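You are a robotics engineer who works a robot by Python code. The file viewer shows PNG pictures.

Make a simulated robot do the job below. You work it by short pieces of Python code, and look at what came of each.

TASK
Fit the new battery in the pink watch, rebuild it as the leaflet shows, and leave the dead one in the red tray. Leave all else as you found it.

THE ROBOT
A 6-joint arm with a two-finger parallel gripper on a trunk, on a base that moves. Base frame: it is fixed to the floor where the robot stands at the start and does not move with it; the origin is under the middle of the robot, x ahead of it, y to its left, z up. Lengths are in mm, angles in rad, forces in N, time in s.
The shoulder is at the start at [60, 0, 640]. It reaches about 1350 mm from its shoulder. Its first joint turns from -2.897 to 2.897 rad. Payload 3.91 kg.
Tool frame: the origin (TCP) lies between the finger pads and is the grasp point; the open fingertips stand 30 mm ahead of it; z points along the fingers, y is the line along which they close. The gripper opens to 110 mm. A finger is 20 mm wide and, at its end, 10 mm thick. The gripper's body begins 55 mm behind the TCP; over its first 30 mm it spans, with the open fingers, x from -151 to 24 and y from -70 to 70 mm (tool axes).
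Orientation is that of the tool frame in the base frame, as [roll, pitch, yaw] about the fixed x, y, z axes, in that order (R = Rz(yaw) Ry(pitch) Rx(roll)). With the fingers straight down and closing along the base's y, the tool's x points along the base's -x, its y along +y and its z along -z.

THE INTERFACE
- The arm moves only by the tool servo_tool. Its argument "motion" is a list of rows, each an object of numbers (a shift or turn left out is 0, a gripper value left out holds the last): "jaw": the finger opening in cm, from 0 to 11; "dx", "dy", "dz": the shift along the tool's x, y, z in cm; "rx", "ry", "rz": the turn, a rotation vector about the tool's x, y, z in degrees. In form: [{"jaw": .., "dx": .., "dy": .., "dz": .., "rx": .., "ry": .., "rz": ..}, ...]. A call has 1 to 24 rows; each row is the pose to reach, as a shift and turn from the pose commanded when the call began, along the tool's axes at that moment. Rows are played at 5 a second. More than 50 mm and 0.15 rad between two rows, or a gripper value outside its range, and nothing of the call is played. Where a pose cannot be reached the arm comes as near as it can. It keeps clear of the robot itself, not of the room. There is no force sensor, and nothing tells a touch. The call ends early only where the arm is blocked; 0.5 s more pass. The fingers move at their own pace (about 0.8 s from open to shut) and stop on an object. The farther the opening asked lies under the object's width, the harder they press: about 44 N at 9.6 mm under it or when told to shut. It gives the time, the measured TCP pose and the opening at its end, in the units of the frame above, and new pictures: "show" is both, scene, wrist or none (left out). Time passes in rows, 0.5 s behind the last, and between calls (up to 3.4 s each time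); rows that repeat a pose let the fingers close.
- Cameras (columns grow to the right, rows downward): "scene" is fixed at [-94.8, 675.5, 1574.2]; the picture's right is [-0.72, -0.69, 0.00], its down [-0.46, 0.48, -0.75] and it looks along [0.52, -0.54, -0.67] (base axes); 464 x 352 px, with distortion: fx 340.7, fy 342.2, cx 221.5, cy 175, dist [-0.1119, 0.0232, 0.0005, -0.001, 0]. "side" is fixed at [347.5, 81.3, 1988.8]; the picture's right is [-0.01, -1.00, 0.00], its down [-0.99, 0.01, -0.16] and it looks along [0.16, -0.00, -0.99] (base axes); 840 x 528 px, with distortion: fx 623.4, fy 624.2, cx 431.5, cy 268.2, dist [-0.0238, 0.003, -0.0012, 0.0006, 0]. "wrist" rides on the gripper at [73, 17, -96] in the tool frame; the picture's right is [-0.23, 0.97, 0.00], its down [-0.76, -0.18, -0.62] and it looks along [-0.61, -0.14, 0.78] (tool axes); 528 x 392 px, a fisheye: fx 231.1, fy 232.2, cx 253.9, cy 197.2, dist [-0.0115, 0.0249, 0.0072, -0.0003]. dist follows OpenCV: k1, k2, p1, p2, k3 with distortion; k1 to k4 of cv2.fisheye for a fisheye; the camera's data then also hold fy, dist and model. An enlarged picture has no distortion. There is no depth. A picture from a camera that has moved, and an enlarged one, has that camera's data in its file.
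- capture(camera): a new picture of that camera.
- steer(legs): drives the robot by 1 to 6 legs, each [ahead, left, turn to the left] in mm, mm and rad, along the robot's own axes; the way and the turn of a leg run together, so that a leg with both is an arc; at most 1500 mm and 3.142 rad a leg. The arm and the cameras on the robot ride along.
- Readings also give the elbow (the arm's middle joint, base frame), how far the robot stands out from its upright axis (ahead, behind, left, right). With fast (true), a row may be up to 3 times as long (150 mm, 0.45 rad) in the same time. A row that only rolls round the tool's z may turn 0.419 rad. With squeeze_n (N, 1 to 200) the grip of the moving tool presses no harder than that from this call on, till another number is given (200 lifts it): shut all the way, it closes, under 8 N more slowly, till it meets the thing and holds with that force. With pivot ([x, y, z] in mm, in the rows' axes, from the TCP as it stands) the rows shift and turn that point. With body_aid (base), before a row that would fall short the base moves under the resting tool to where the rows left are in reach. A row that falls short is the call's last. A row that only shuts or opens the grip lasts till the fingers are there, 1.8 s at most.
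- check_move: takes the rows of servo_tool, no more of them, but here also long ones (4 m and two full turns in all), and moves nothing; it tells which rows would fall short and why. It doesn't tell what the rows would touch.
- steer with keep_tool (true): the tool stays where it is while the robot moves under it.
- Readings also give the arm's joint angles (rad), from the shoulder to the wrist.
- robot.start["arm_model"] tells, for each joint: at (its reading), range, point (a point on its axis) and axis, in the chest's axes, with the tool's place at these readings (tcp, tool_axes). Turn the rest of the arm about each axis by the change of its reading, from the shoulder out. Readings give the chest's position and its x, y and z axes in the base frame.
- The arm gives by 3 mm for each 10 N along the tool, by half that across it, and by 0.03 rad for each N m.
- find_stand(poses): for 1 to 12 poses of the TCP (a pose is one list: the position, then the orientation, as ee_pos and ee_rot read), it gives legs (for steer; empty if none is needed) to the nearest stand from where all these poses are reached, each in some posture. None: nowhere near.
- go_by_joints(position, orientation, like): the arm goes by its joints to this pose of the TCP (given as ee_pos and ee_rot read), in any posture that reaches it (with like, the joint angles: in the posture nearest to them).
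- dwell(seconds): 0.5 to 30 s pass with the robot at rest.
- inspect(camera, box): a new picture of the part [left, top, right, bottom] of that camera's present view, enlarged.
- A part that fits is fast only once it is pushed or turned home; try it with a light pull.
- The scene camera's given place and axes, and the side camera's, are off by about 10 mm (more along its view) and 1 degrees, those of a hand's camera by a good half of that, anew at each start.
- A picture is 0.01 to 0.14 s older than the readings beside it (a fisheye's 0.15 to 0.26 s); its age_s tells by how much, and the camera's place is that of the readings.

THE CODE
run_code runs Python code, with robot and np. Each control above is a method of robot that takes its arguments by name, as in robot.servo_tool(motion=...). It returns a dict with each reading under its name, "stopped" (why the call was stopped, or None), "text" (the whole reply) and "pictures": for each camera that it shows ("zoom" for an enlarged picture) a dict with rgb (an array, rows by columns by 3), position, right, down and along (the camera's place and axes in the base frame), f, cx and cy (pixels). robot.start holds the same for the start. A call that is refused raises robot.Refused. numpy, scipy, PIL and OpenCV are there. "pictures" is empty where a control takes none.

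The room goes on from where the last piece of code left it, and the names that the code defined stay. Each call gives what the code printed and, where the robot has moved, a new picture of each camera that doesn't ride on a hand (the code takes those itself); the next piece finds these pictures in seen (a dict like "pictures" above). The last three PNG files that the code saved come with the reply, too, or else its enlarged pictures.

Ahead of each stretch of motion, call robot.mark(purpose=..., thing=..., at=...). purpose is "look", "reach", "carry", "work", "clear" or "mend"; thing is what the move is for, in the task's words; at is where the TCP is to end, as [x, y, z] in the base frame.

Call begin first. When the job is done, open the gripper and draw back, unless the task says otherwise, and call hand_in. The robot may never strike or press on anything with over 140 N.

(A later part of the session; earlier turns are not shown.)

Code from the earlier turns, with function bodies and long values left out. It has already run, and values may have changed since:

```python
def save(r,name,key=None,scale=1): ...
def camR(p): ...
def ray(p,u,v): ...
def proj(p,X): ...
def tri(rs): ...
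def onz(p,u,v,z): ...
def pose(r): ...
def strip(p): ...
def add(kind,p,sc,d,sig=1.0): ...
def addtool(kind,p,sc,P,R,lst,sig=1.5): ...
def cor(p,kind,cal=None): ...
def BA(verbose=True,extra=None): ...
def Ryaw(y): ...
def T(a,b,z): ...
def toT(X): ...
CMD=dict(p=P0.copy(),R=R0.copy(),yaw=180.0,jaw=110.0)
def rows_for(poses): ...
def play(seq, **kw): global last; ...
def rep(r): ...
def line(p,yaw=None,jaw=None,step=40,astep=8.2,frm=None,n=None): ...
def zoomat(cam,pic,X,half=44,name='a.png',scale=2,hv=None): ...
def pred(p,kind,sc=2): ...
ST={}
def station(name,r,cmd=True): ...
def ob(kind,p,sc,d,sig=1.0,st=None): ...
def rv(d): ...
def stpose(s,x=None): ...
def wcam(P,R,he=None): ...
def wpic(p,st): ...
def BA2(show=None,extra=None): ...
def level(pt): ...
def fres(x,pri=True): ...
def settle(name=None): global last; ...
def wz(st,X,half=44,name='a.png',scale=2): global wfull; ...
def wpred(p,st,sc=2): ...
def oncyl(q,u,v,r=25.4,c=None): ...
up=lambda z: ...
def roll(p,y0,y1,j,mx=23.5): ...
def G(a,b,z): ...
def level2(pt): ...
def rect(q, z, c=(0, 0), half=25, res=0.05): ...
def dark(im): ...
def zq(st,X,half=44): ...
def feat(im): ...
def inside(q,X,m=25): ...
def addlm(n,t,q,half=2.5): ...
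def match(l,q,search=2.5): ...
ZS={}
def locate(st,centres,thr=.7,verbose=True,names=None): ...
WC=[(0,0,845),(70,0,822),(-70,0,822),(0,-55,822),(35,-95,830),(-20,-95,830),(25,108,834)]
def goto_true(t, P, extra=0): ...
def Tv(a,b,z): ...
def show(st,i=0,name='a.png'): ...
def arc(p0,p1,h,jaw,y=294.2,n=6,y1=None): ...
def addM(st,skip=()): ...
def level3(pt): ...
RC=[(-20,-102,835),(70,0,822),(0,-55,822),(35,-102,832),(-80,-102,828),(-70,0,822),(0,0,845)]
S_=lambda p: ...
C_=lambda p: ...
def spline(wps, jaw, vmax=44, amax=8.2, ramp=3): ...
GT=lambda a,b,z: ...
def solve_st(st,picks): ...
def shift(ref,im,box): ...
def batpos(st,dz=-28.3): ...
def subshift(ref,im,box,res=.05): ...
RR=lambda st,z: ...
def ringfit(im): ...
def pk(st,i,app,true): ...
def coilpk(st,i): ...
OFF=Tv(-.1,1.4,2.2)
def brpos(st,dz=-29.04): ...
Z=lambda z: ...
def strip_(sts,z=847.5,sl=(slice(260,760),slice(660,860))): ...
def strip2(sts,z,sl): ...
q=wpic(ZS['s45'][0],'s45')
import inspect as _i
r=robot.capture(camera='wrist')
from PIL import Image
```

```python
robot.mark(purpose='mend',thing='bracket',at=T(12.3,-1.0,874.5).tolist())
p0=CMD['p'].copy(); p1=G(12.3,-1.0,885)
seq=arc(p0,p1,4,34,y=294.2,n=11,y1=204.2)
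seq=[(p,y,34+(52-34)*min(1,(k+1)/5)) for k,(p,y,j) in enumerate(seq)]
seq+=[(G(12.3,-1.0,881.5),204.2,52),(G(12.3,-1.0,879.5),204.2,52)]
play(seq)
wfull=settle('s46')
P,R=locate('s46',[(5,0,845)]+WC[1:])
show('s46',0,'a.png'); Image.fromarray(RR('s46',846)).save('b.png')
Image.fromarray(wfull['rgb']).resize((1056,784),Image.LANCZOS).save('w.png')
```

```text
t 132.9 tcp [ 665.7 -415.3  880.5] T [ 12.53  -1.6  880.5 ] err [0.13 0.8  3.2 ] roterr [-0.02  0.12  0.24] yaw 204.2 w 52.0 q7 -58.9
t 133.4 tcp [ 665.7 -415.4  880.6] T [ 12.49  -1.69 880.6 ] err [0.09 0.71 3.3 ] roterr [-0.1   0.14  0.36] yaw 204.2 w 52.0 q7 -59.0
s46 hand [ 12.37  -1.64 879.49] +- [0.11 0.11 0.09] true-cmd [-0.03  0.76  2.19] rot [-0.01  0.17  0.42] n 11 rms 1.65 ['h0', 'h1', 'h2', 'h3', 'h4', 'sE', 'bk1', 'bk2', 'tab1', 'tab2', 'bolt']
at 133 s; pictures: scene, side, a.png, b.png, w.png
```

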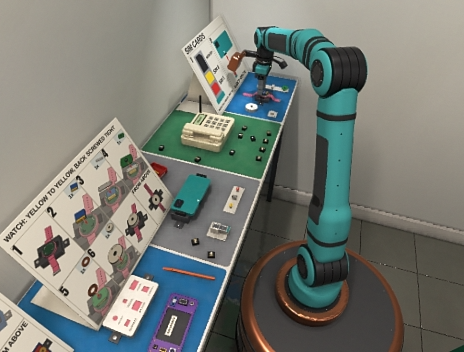

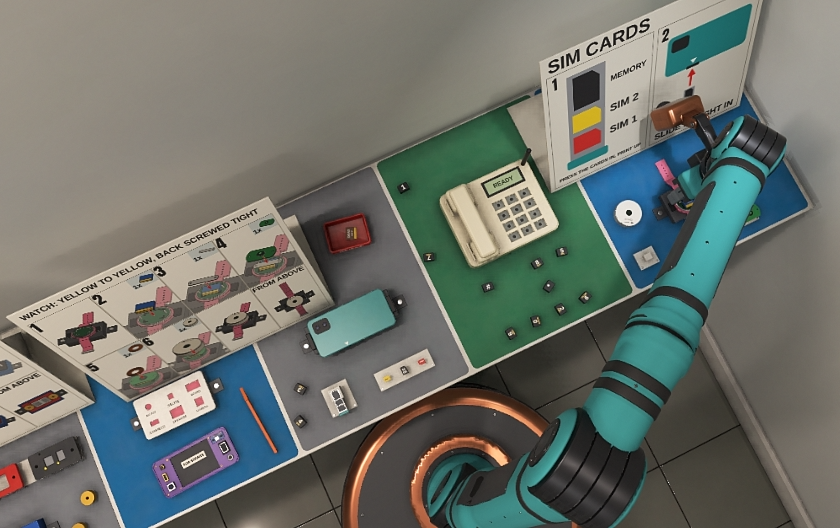

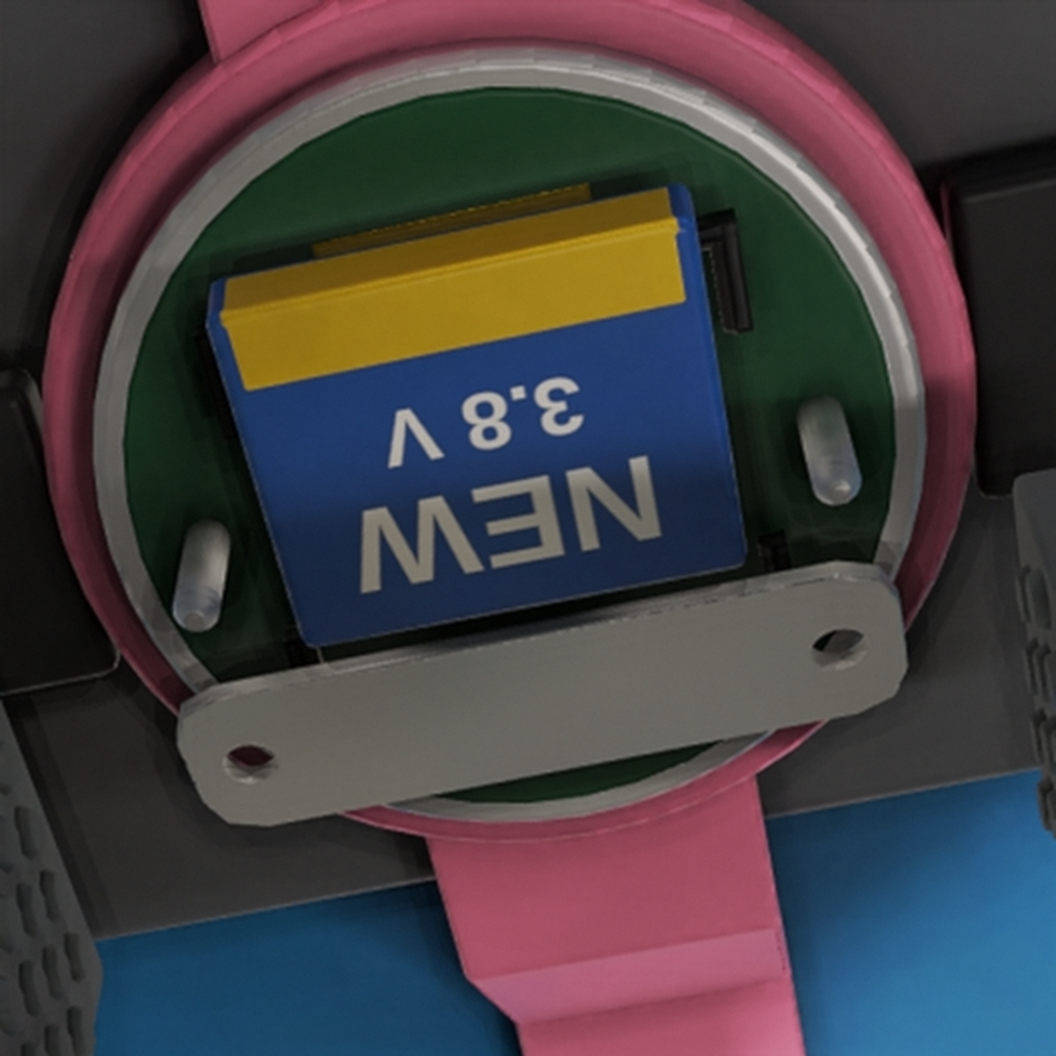

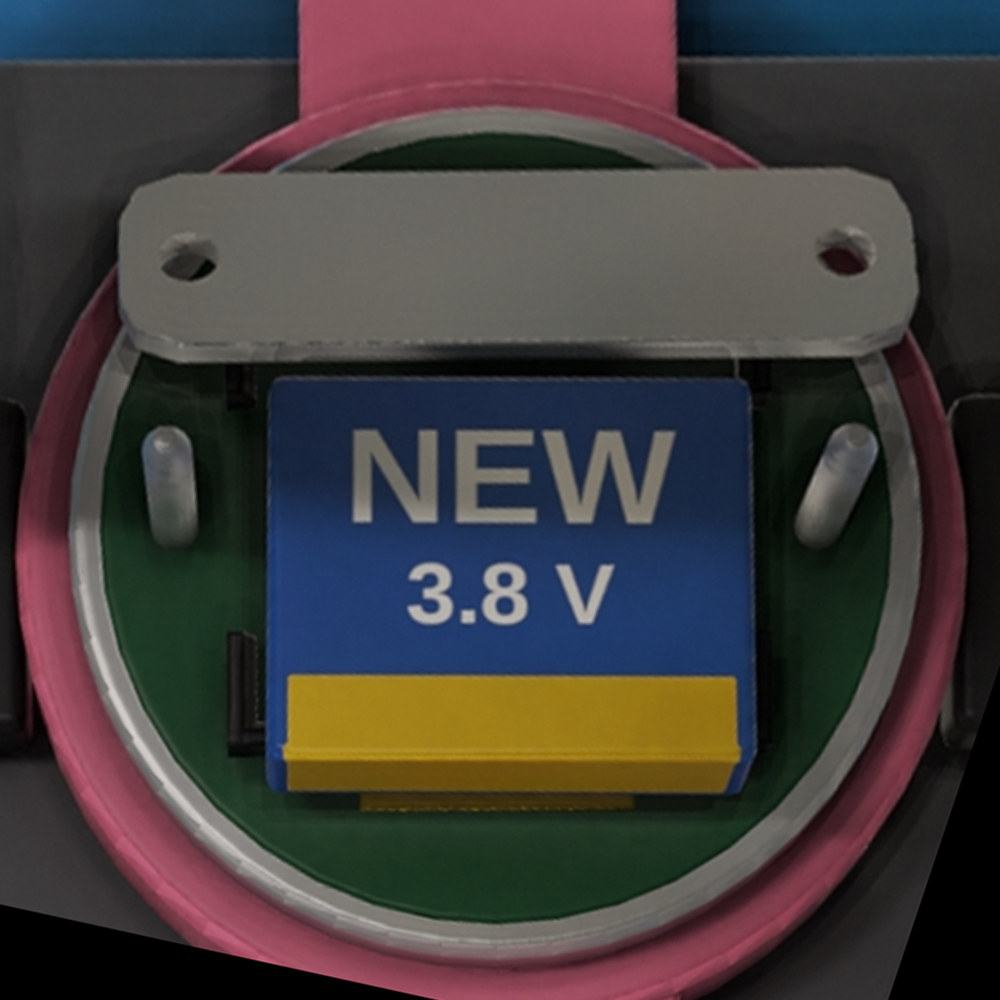

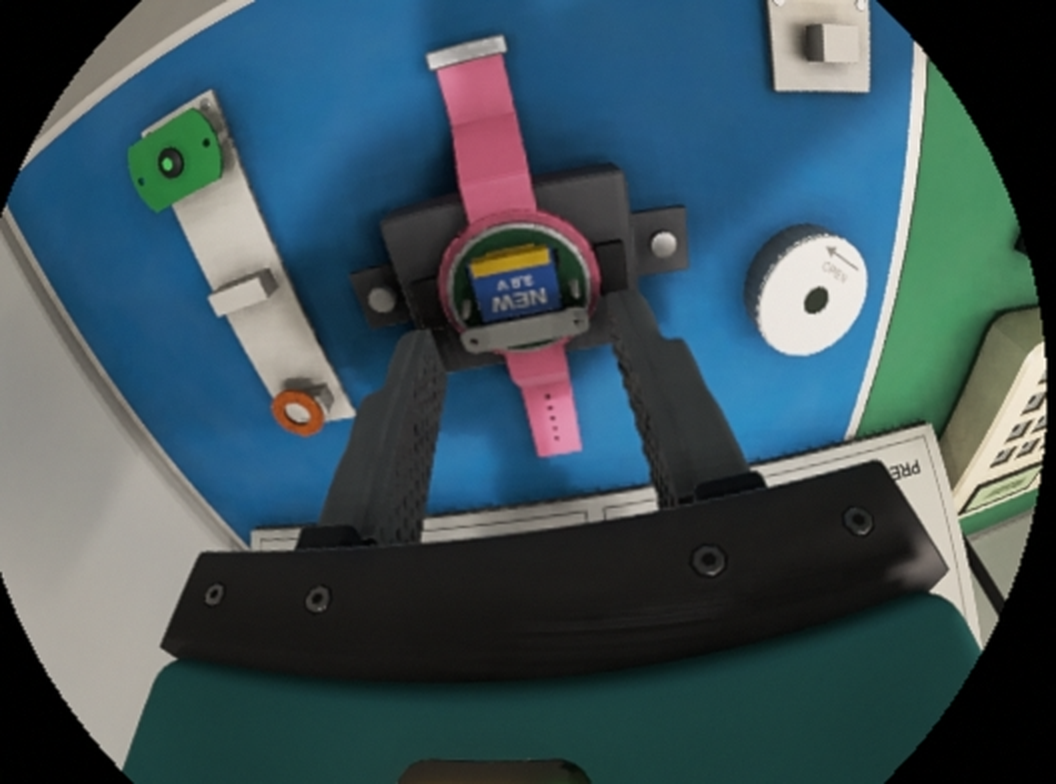

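```python
p=CMD['p']+Tv(-0.1,0.65,-5.0)
play([(CMD['p']+Tv(-0.1,0.65,-3),204.2,48),(p,204.2,45),(p,204.2,45)])
play([(p,204.2,0)],squeeze_n=7)
wfull=settle('s47')
P,R=locate('s47',[(5,0,845)]+WC[1:])
show('s47',0,'a.png'); Image.fromarray(RR('s47',846)).save('b.png')
```

```text
t 134.1 tcp [ 664.5 -415.9  875. ] T [ 11.19  -1.65 875.  ] err [-1.11  0.1   2.7 ] roterr [ 0.19  0.21 -0.04] yaw 204.2 w 46.2 q7 -58.6
t 135.3 tcp [ 665.6 -415.3  875.4] T [ 12.44  -1.56 875.4 ] err [0.14 0.19 3.1 ] roterr [0.14 0.19 0.01] yaw 204.2 w 39.4 q7 -58.6
t 135.8 tcp [ 665.6 -415.3  875.5] T [ 12.44  -1.56 875.5 ] err [0.14 0.19 3.2 ] roterr [0.14 0.19 0.01] yaw 204.2 w 39.4 q7 -58.6
s47 hand [ 12.21  -1.35 874.92] +- [0.11 0.11 0.09] true-cmd [-0.09  0.4   2.62] rot [0.2  0.15 0.06] n 11 rms 1.71 ['h0', 'h1', 'h2', 'h3', 'h4', 'sE', 'bk1', 'bk2', 'tab1', 'tab2', 'bolt']
at 136 s; pictures: scene, side, a.png, b.png
```

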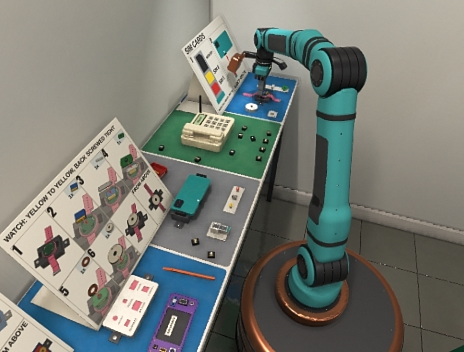

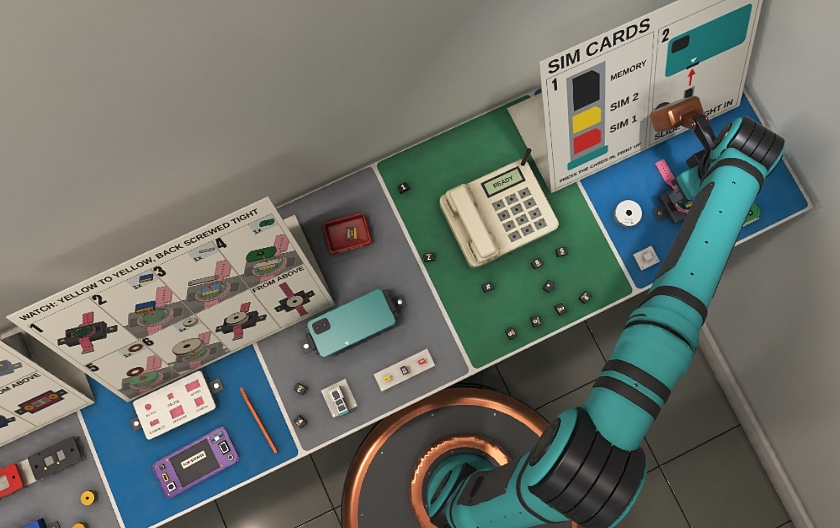

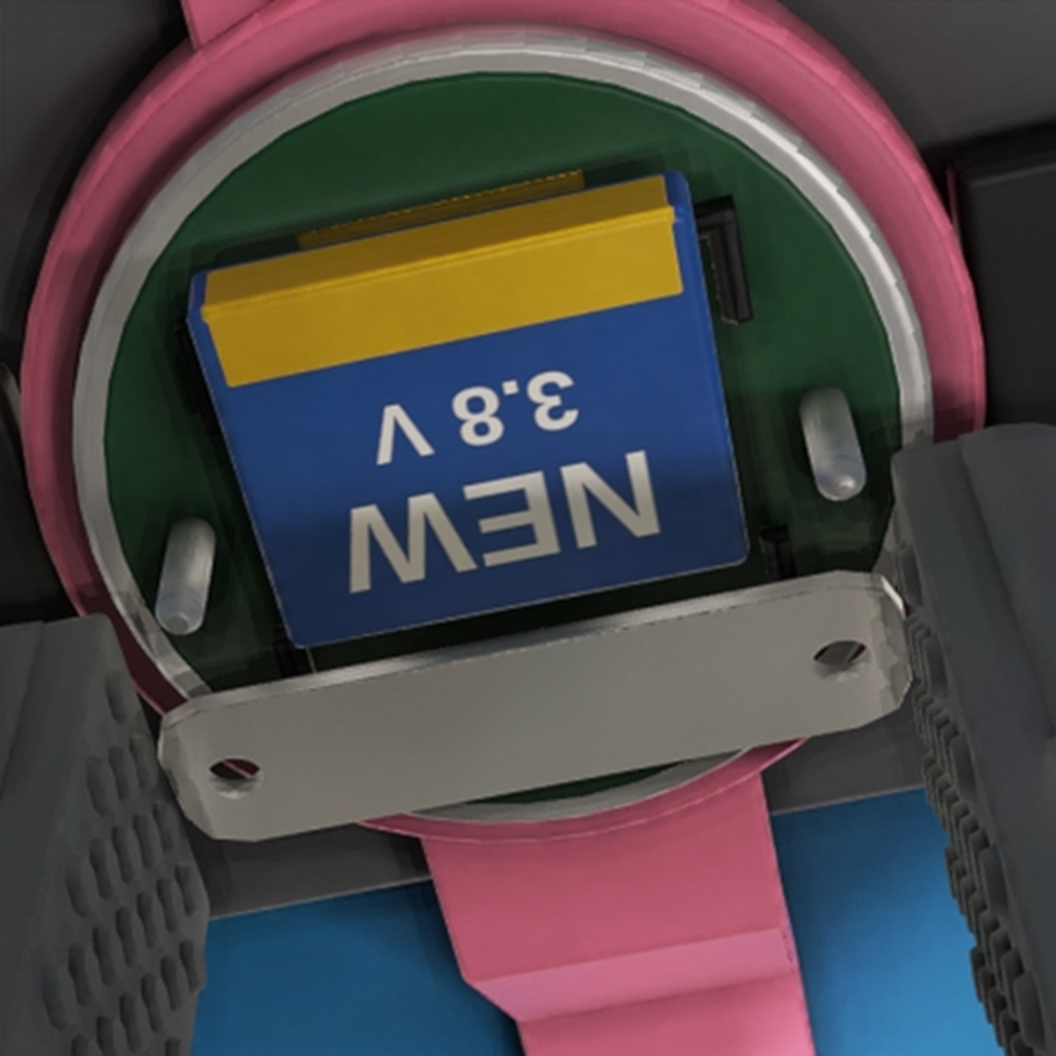

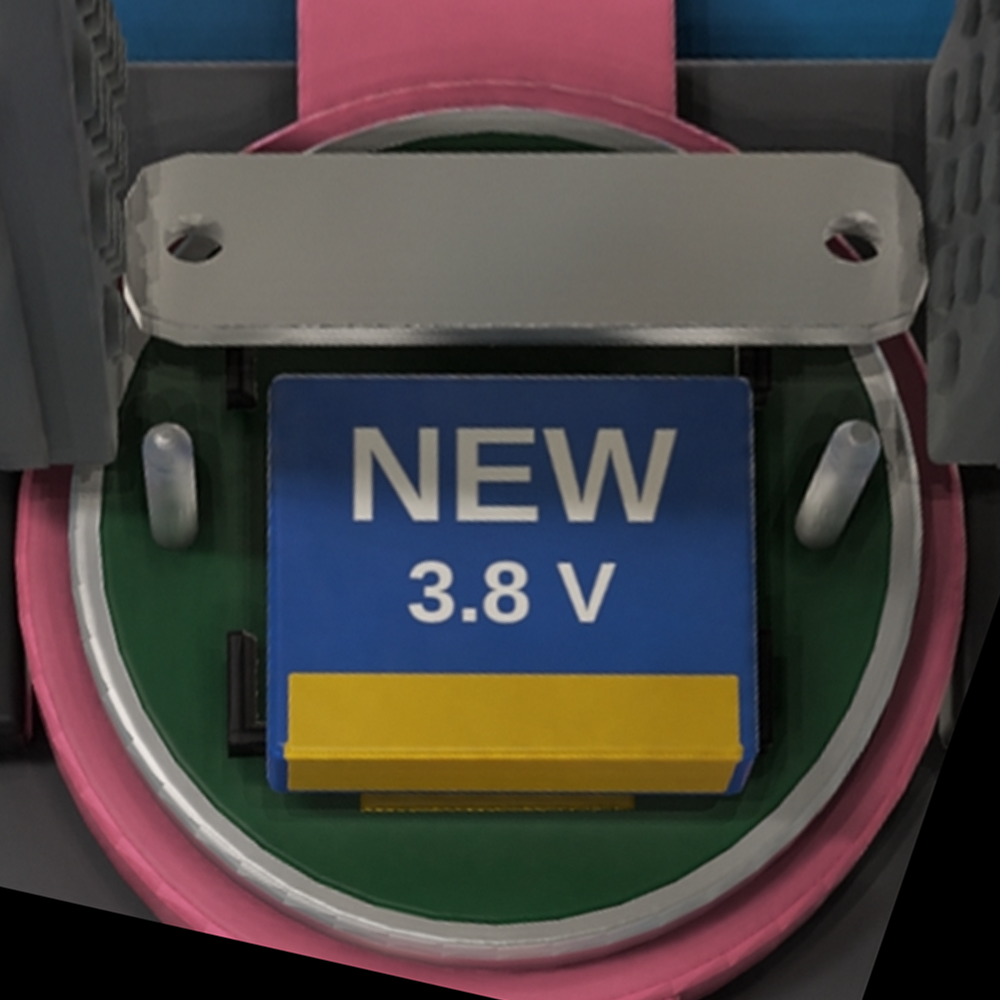

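```python
robot.mark(purpose='mend',thing='bracket',at=T(-20.5,-102,862.8).tolist())
OFF2=Tv(-0.1,0.55,2.4); G2=lambda a,b,z:T(a,b,z)-OFF2
p0=CMD['p'].copy()
seq=[(p0+up(2),204.2,0),(p0+up(7),204.2,0)]
seq+=spline([(p0+up(7),204.2),(G2(11,-6,891),204.2),(G2(-6,-55,892),204.2),(G2(-19.5,-98,880),204.2),(G2(-20.5,-102,868),204.2)],0,vmax=30,ramp=3)
print(len(seq))
play(seq)
wfull=settle('s48')
P,R=locate('s48',RC)
show('s48',0,'a.png'); Image.fromarray(rect(wpic(ZS['s48'][0],'s48'),832.33,c=(-19.9,-102))).save('b.png')
Image.fromarray(rect(wpic(ZS['s48'][0],'s48'),P[2]-28.9,c=(-19.9,-102))).save('c.png')
```

```text
9
t 138.2 tcp [ 675.8 -520.8  869. ] T [ -21.5  -101.97  869.  ] err [-1.1   0.58  3.4 ] roterr [ 0.14  0.19 -0.04] yaw 204.2 w 39.4 q7 -64.3
t 138.7 tcp [ 676.2 -520.9  869.1] T [ -21.18 -102.22  869.1 ] err [-0.78  0.33  3.5 ] roterr [0.14 0.19 0.01] yaw 204.2 w 39.4 q7 -64.3
s48 hand [ -20.96 -101.5   868.4 ] +- [0.15 0.14 0.28] true-cmd [-0.56  1.05  2.8 ] rot [0.1  0.17 0.03] n 9 rms 1.33 ['h0', 'h1', 'h2', 'h3', 'h4', 'sE', 'bk1', 'bdD', 'plc']
at 139 s; pictures: scene, side, a.png, b.png, c.png
```

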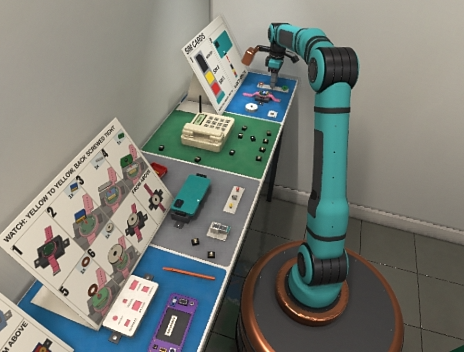

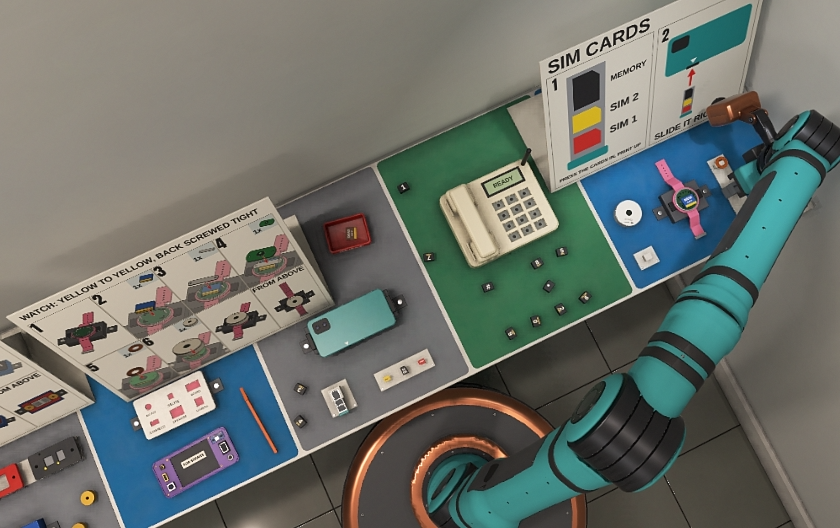

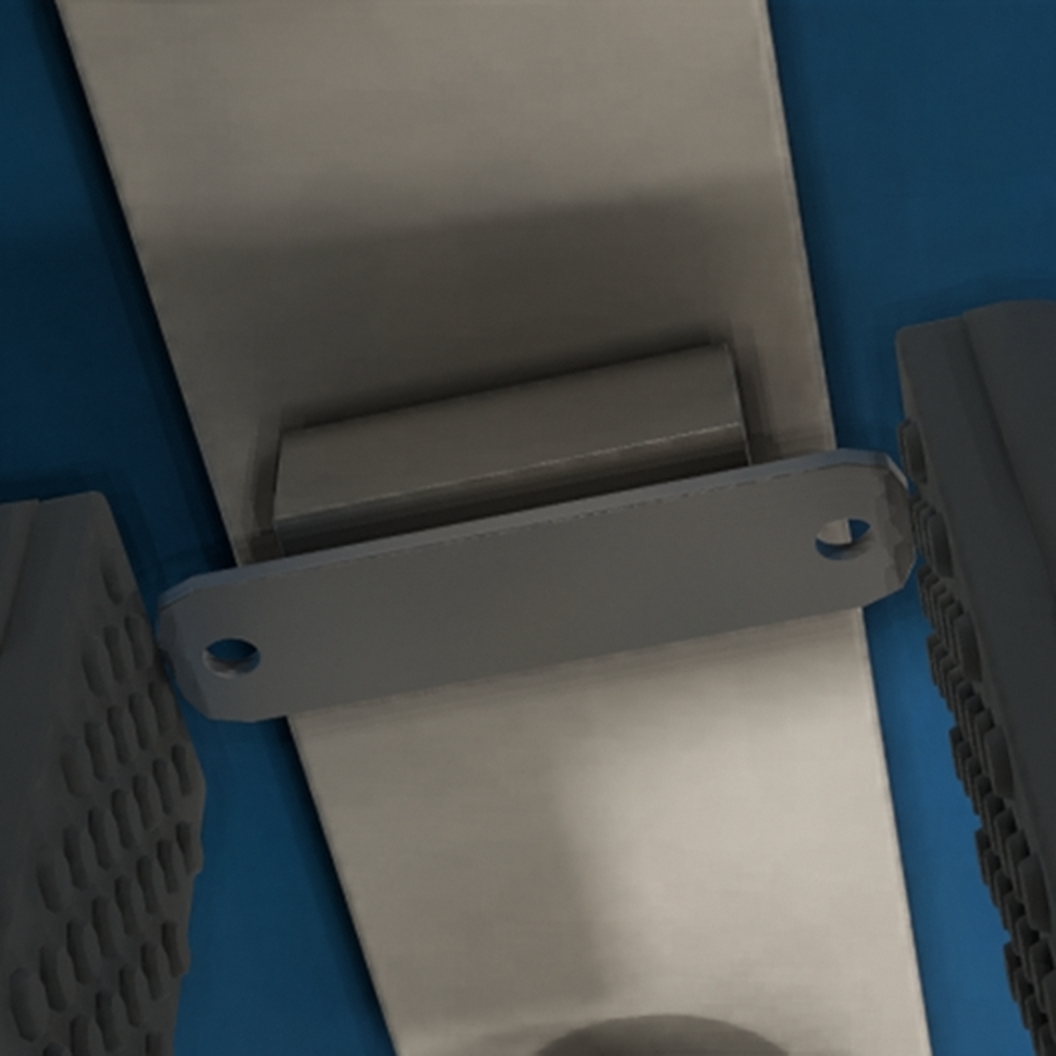

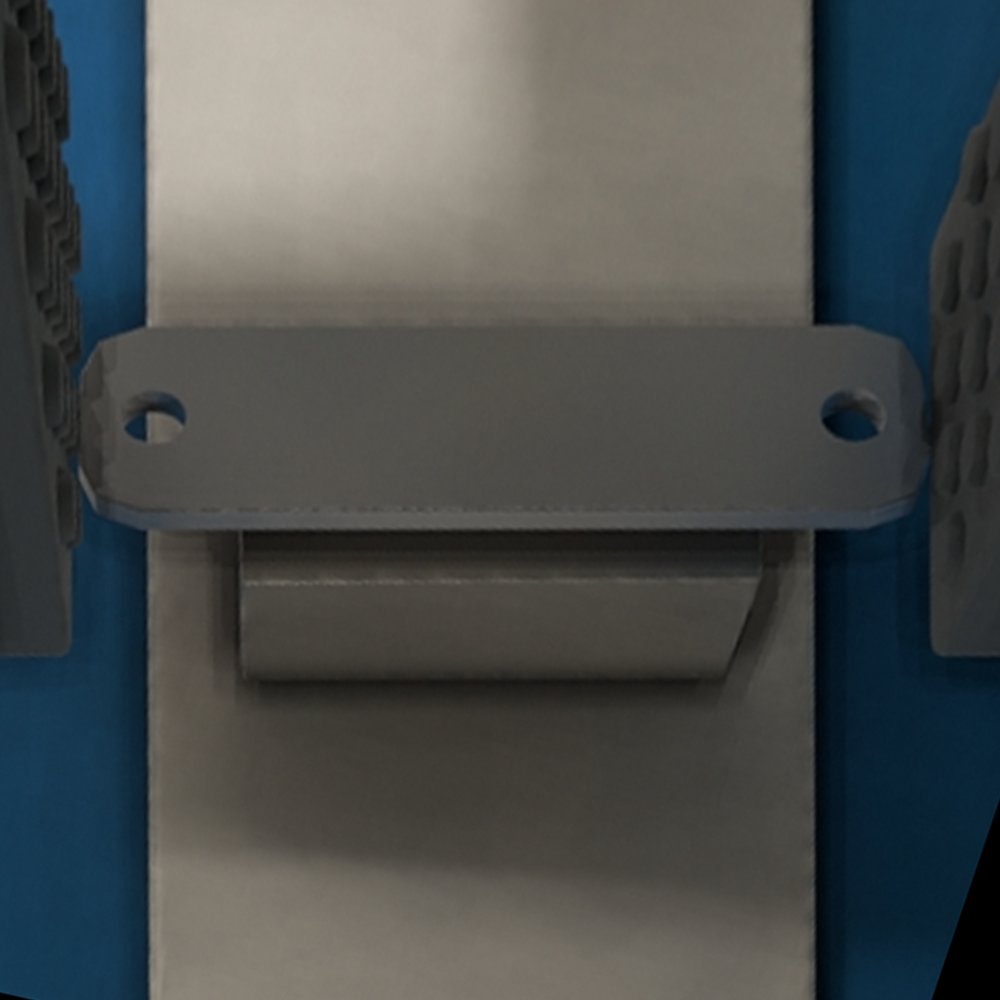

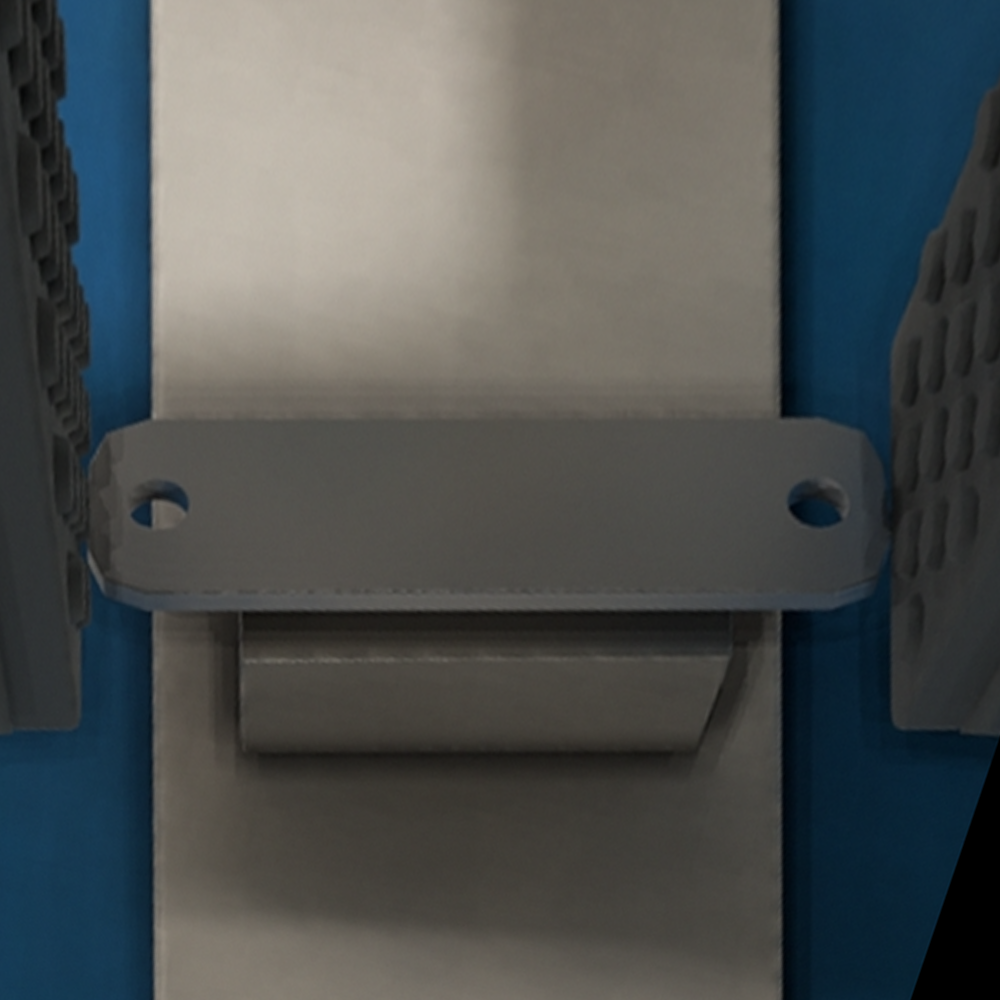

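```python
p=CMD['p']+Tv(0.5,-0.6,-5.7)
play([(p+up(2.5),204.2,0),(p+up(0.8),204.2,0),(p,204.2,0),(p,204.2,0),(p,204.2,48)])
wfull=robot.capture(camera='wrist')['pictures']['wrist']; station('s49',last)
P,R=locate('s49',RC)
show('s49',0,'a.png')
Image.fromarray(rect(wpic(ZS['s49'][0],'s49'),833.45,c=(-19.9,-102))).save('b.png')
```

```text
t 140.0 tcp [ 677.9 -520.   862.1] T [ -19.26 -102.1   862.1 ] err [0.64 1.05 2.2 ] roterr [ 0.14  0.19 -0.04] yaw 204.2 w 48.7 q7 -64.2
s49 hand [ -19.68 -101.87  862.54] +- [0.15 0.12 0.26] true-cmd [0.22 1.28 2.64] rot [0.12 0.15 0.01] n 8 rms 1.5 ['h0', 'h1', 'h2', 'h3', 'h4', 'bk1', 'bdD', 'plc']
at 140 s; pictures: scene, side, a.png, b.png
```

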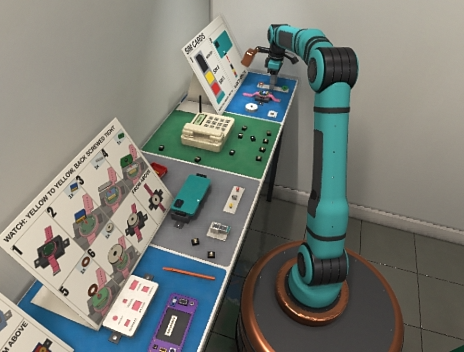

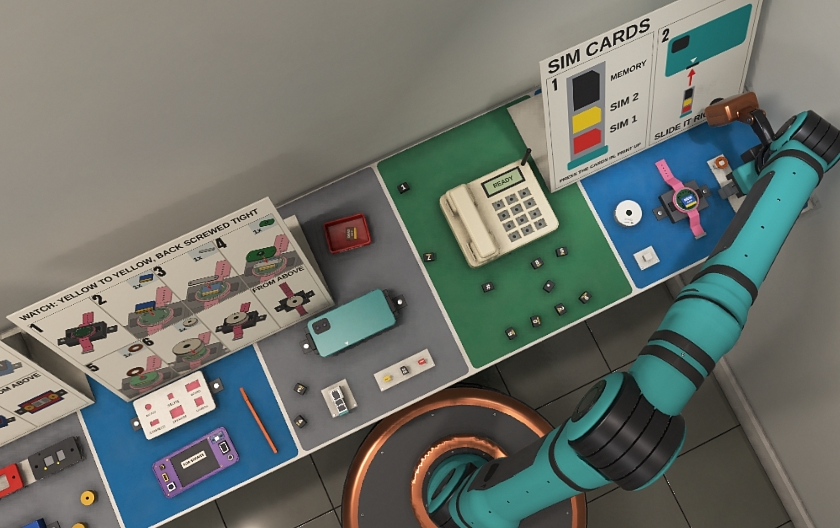

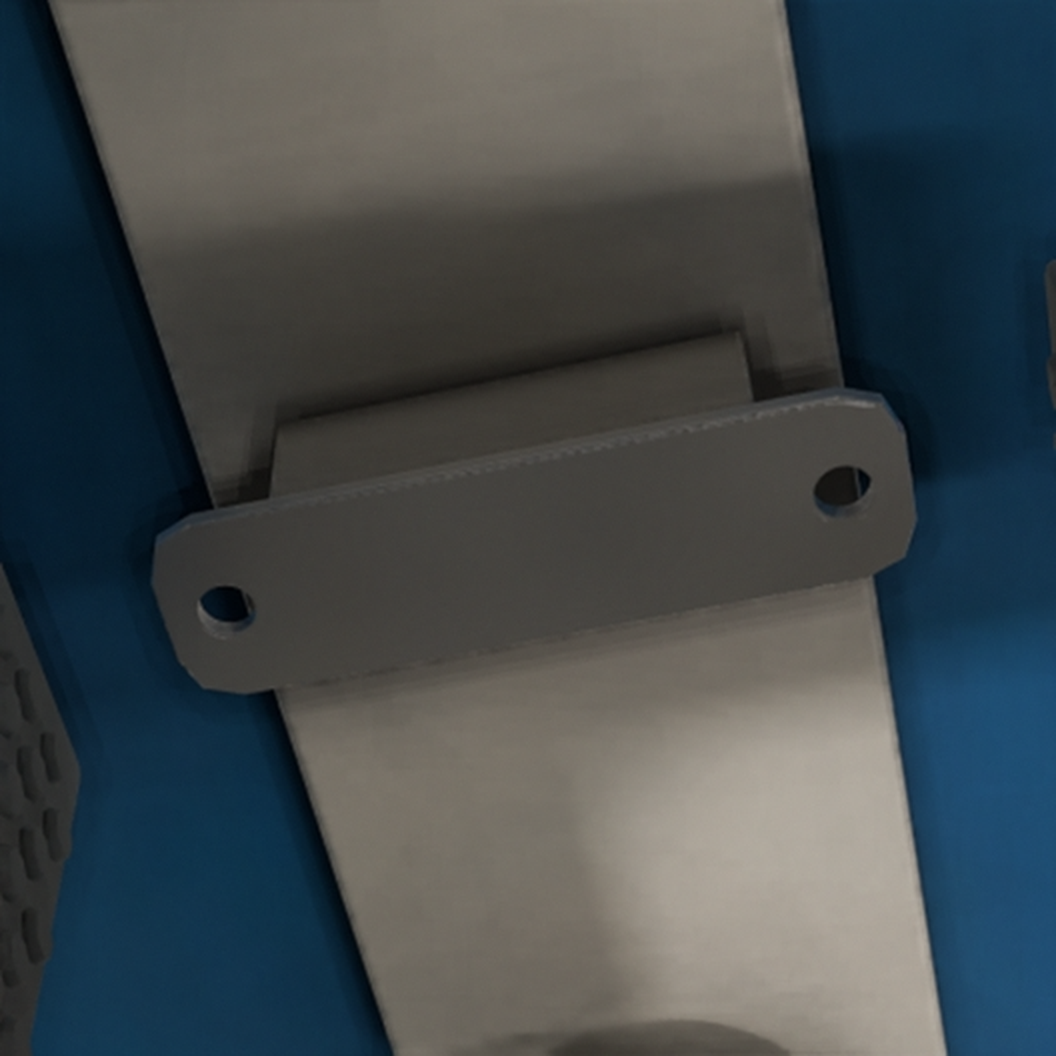

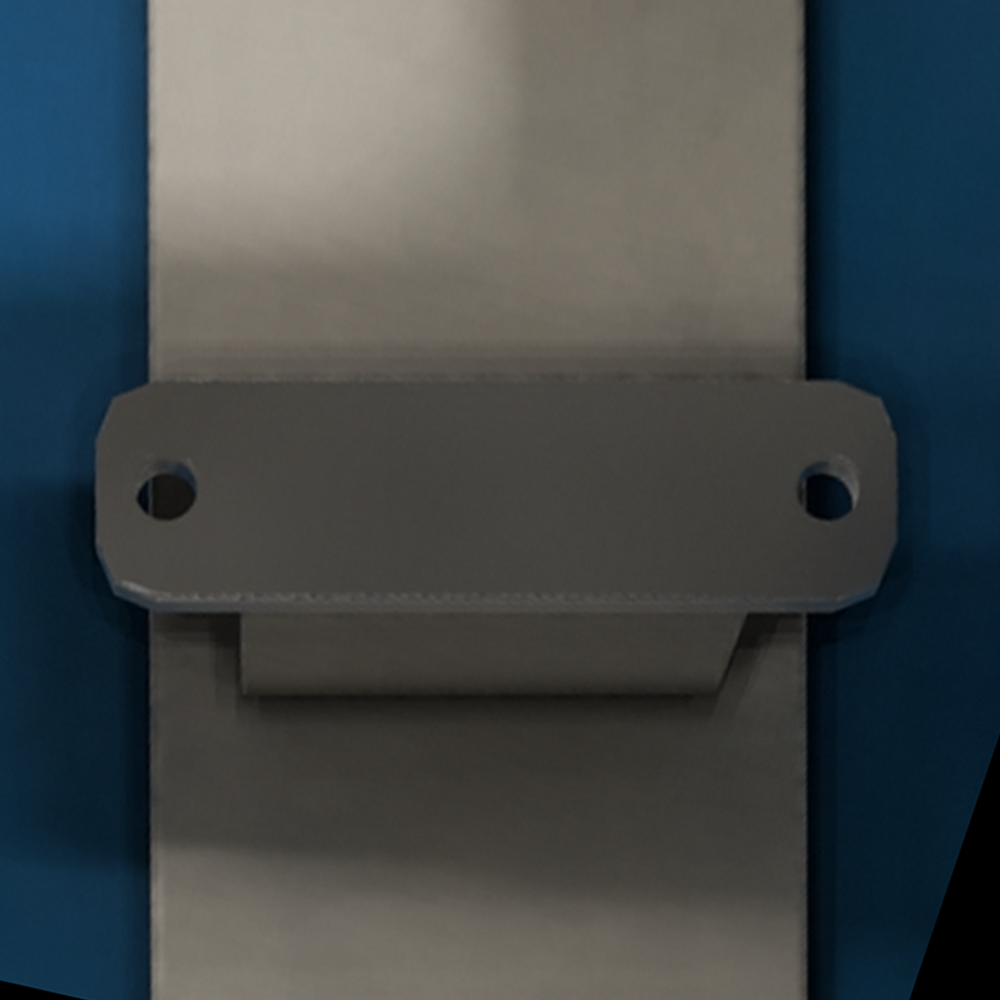

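```python
robot.mark(purpose='mend',thing='new battery',at=T(-0.15,0.12,875.8).tolist())
p0=CMD['p'].copy()
seq=[(p0+up(3),204.2,48),(p0+up(9),204.2,48)]
s2=spline([(p0+up(9),204.2),(G(-18,-92,886),218),(G(-9,-50,894),254),(G(-1,-6,890),289),(G(-0.15,0.12,880),294.2)],36,vmax=30,ramp=2)
s2=[(p,y,48+(37-48)*min(1,(k+1)/3)) for k,(p,y,j) in enumerate(s2)]
seq+=s2
for p,y,j in seq: print(toT(p+OFF).round(1),round(y,1),round(j,1))
play(seq)
wfull=settle('s50')
P,R=locate('s50',WC)
show('s50',0,'a.png'); Image.fromarray(RR('s50',848.5)).save('b.png')
```

```text
[ -20.  -101.8  865.1] 204.2 48
[ -20.  -101.8  871.1] 204.2 48
[-19.5 -99.3 876.7] 208.3 44.3
[-18.3 -93.3 885.2] 216.5 40.7
[-16.6 -85.7 888.5] 224.7 37
[-14.6 -76.4 891. ] 232.8 37
[-12.4 -66.3 892.8] 241.0 37
[-10.2 -55.9 893.8] 249.2 37
[ -8.2 -45.9 894. ] 257.4 37
[ -6.2 -35.6 893.7] 265.6 37
[ -4.3 -25.2 893. ] 273.7 37
[ -2.4 -14.8 891.8] 281.9 37
[ -0.8  -4.7 889.2] 290.1 37
[ -0.1   0.1 880. ] 294.2 37
t 143.3 tcp [ 652.6 -419.2  880.6] T [ -1.01   0.21 880.6 ] err [-0.96  1.49  2.8 ] roterr [-0.04 -0.05  0.02] yaw 294.2 w 36.4 q7 -149.5
t 143.8 tcp [ 652.7 -419.2  880.5] T [ -0.92   0.17 880.5 ] err [-0.87  1.45  2.7 ] roterr [-0.04 -0.05 -0.09] yaw 294.2 w 36.4 q7 -149.4
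s50 hand [ -0.35  -0.23 880.24] +- [0.08 0.09 0.07] true-cmd [-0.3   1.05  2.44] rot [-0.08  0.02 -0.06] n 11 rms 0.11 ['h0', 'h1', 'h2', 'h3', 'h4', 'sE', 'bk1', 'bk2', 'tab1', 'tab2', 'bolt']
at 144 s; pictures: scene, side, a.png, b.png
```

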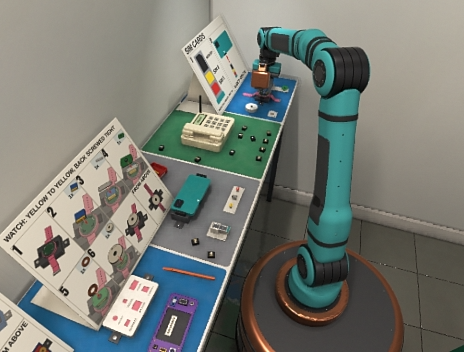

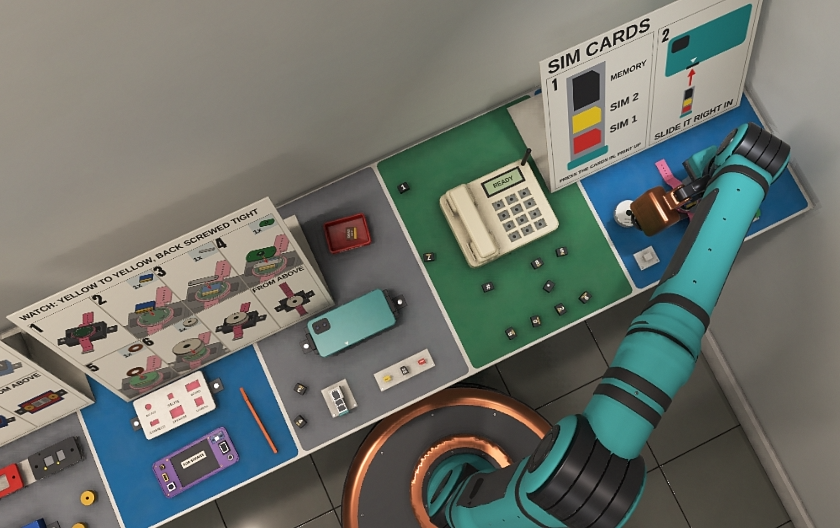

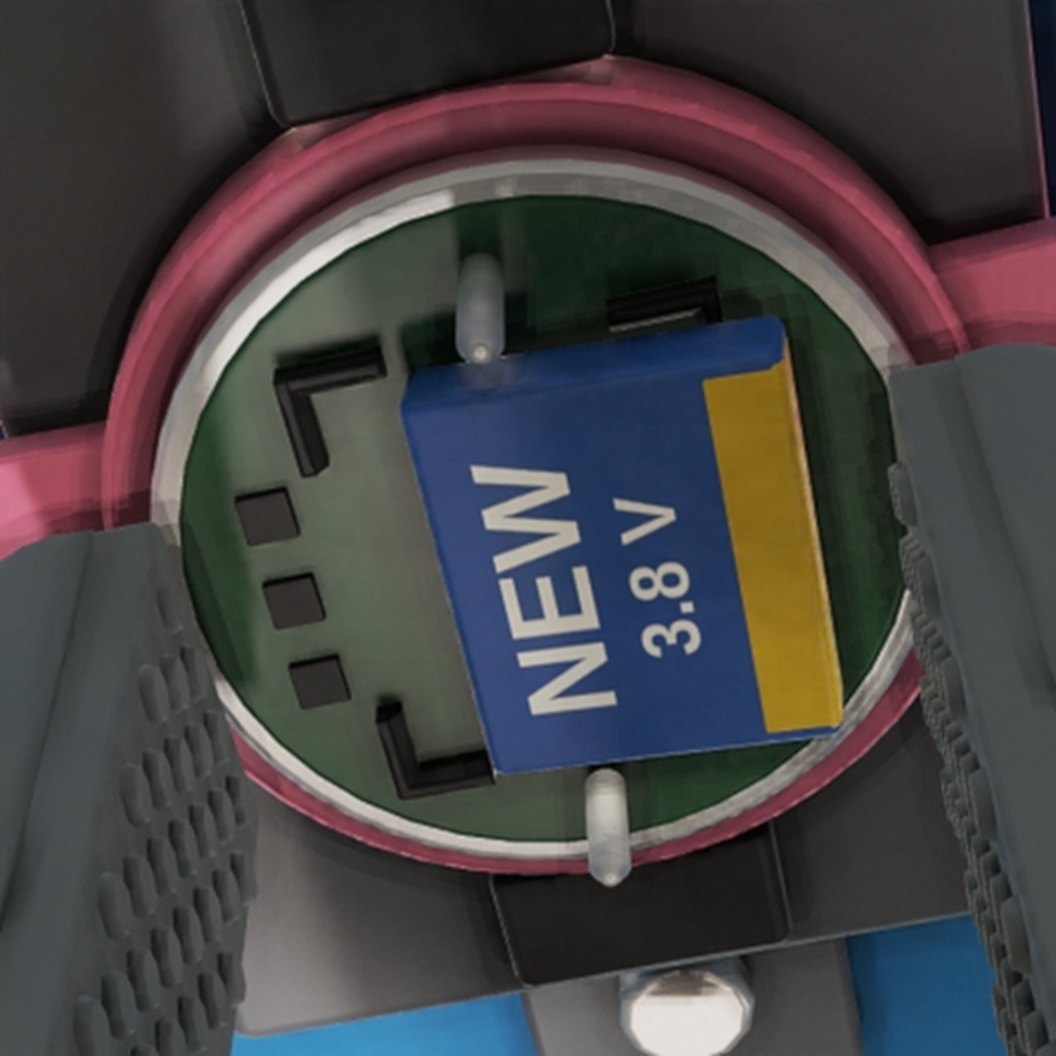

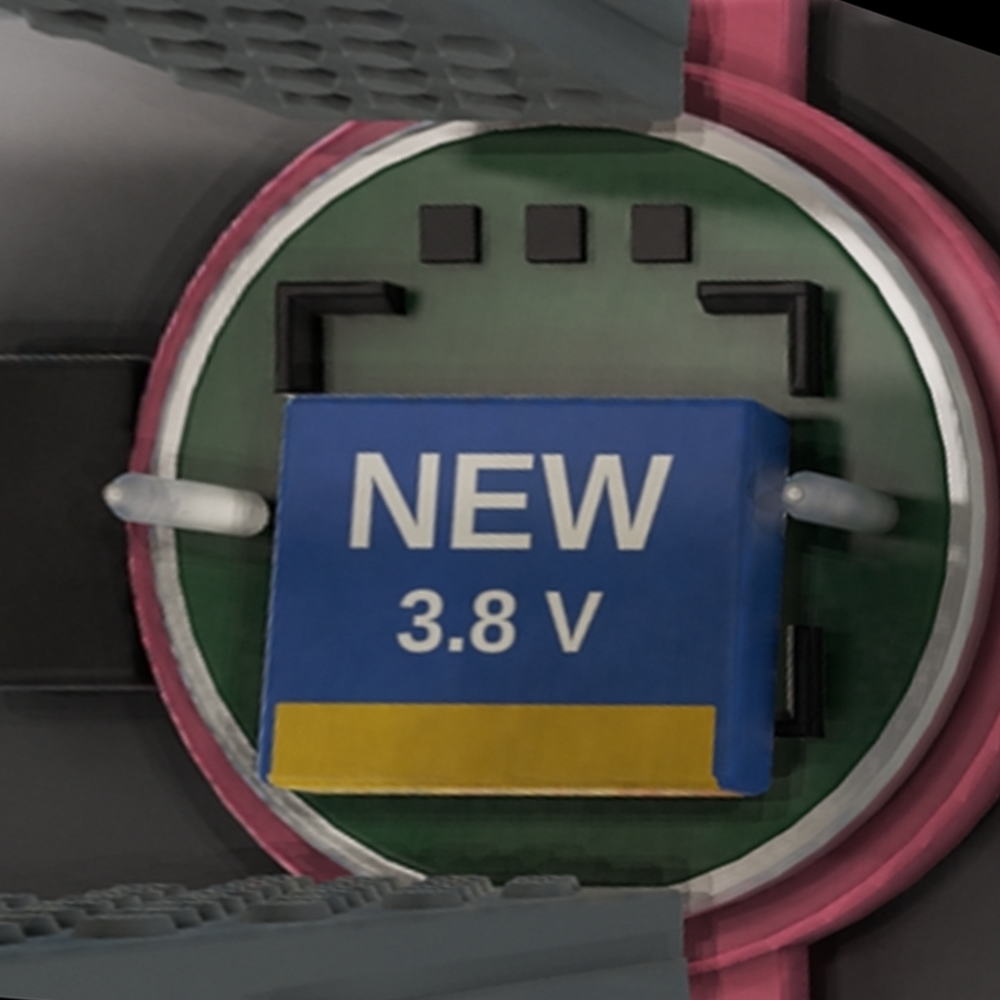

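```python
p=CMD['p']+Tv(0.3,0.3,-4.3)
play([(p+up(1.5),294.2,37),(p,294.2,33.5),(p,294.2,30.3),(p,294.2,27.2),(p,294.2,24),(p,294.2,20.8)],squeeze_n=7)
wfull=settle('s51')
P,R=locate('s51',WC)
show('s51',0,'a.png'); Image.fromarray(RR('s51',847.6)).save('b.png')
print(subshift(RR('s18',847.6),RR('s51',847.6),[495,575,385,610]))
```

```text
t 145.4 tcp [ 653.3 -417.1  877. ] T [  0.49   1.84 877.  ] err [0.24 2.82 3.5 ] roterr [ 0.07  0.26 -0.09] yaw 294.2 w 21.2 q7 -149.3
t 145.9 tcp [ 653.3 -417.1  876.9] T [  0.49   1.84 876.9 ] err [0.24 2.82 3.4 ] roterr [ 0.07  0.26 -0.09] yaw 294.2 w 21.2 q7 -149.3
s51 hand [  0.28   1.08 875.92] +- [0.08 0.08 0.07] true-cmd [0.03 2.06 2.42] rot [ 0.14  0.2  -0.13] n 11 rms 0.15 ['h0', 'h1', 'h2', 'h3', 'h4', 'sE', 'bk1', 'bk2', 'tab1', 'tab2', 'bolt']
([-0.29, -0.14], 0.9)
at 146 s; pictures: scene, side, a.png, b.png
```

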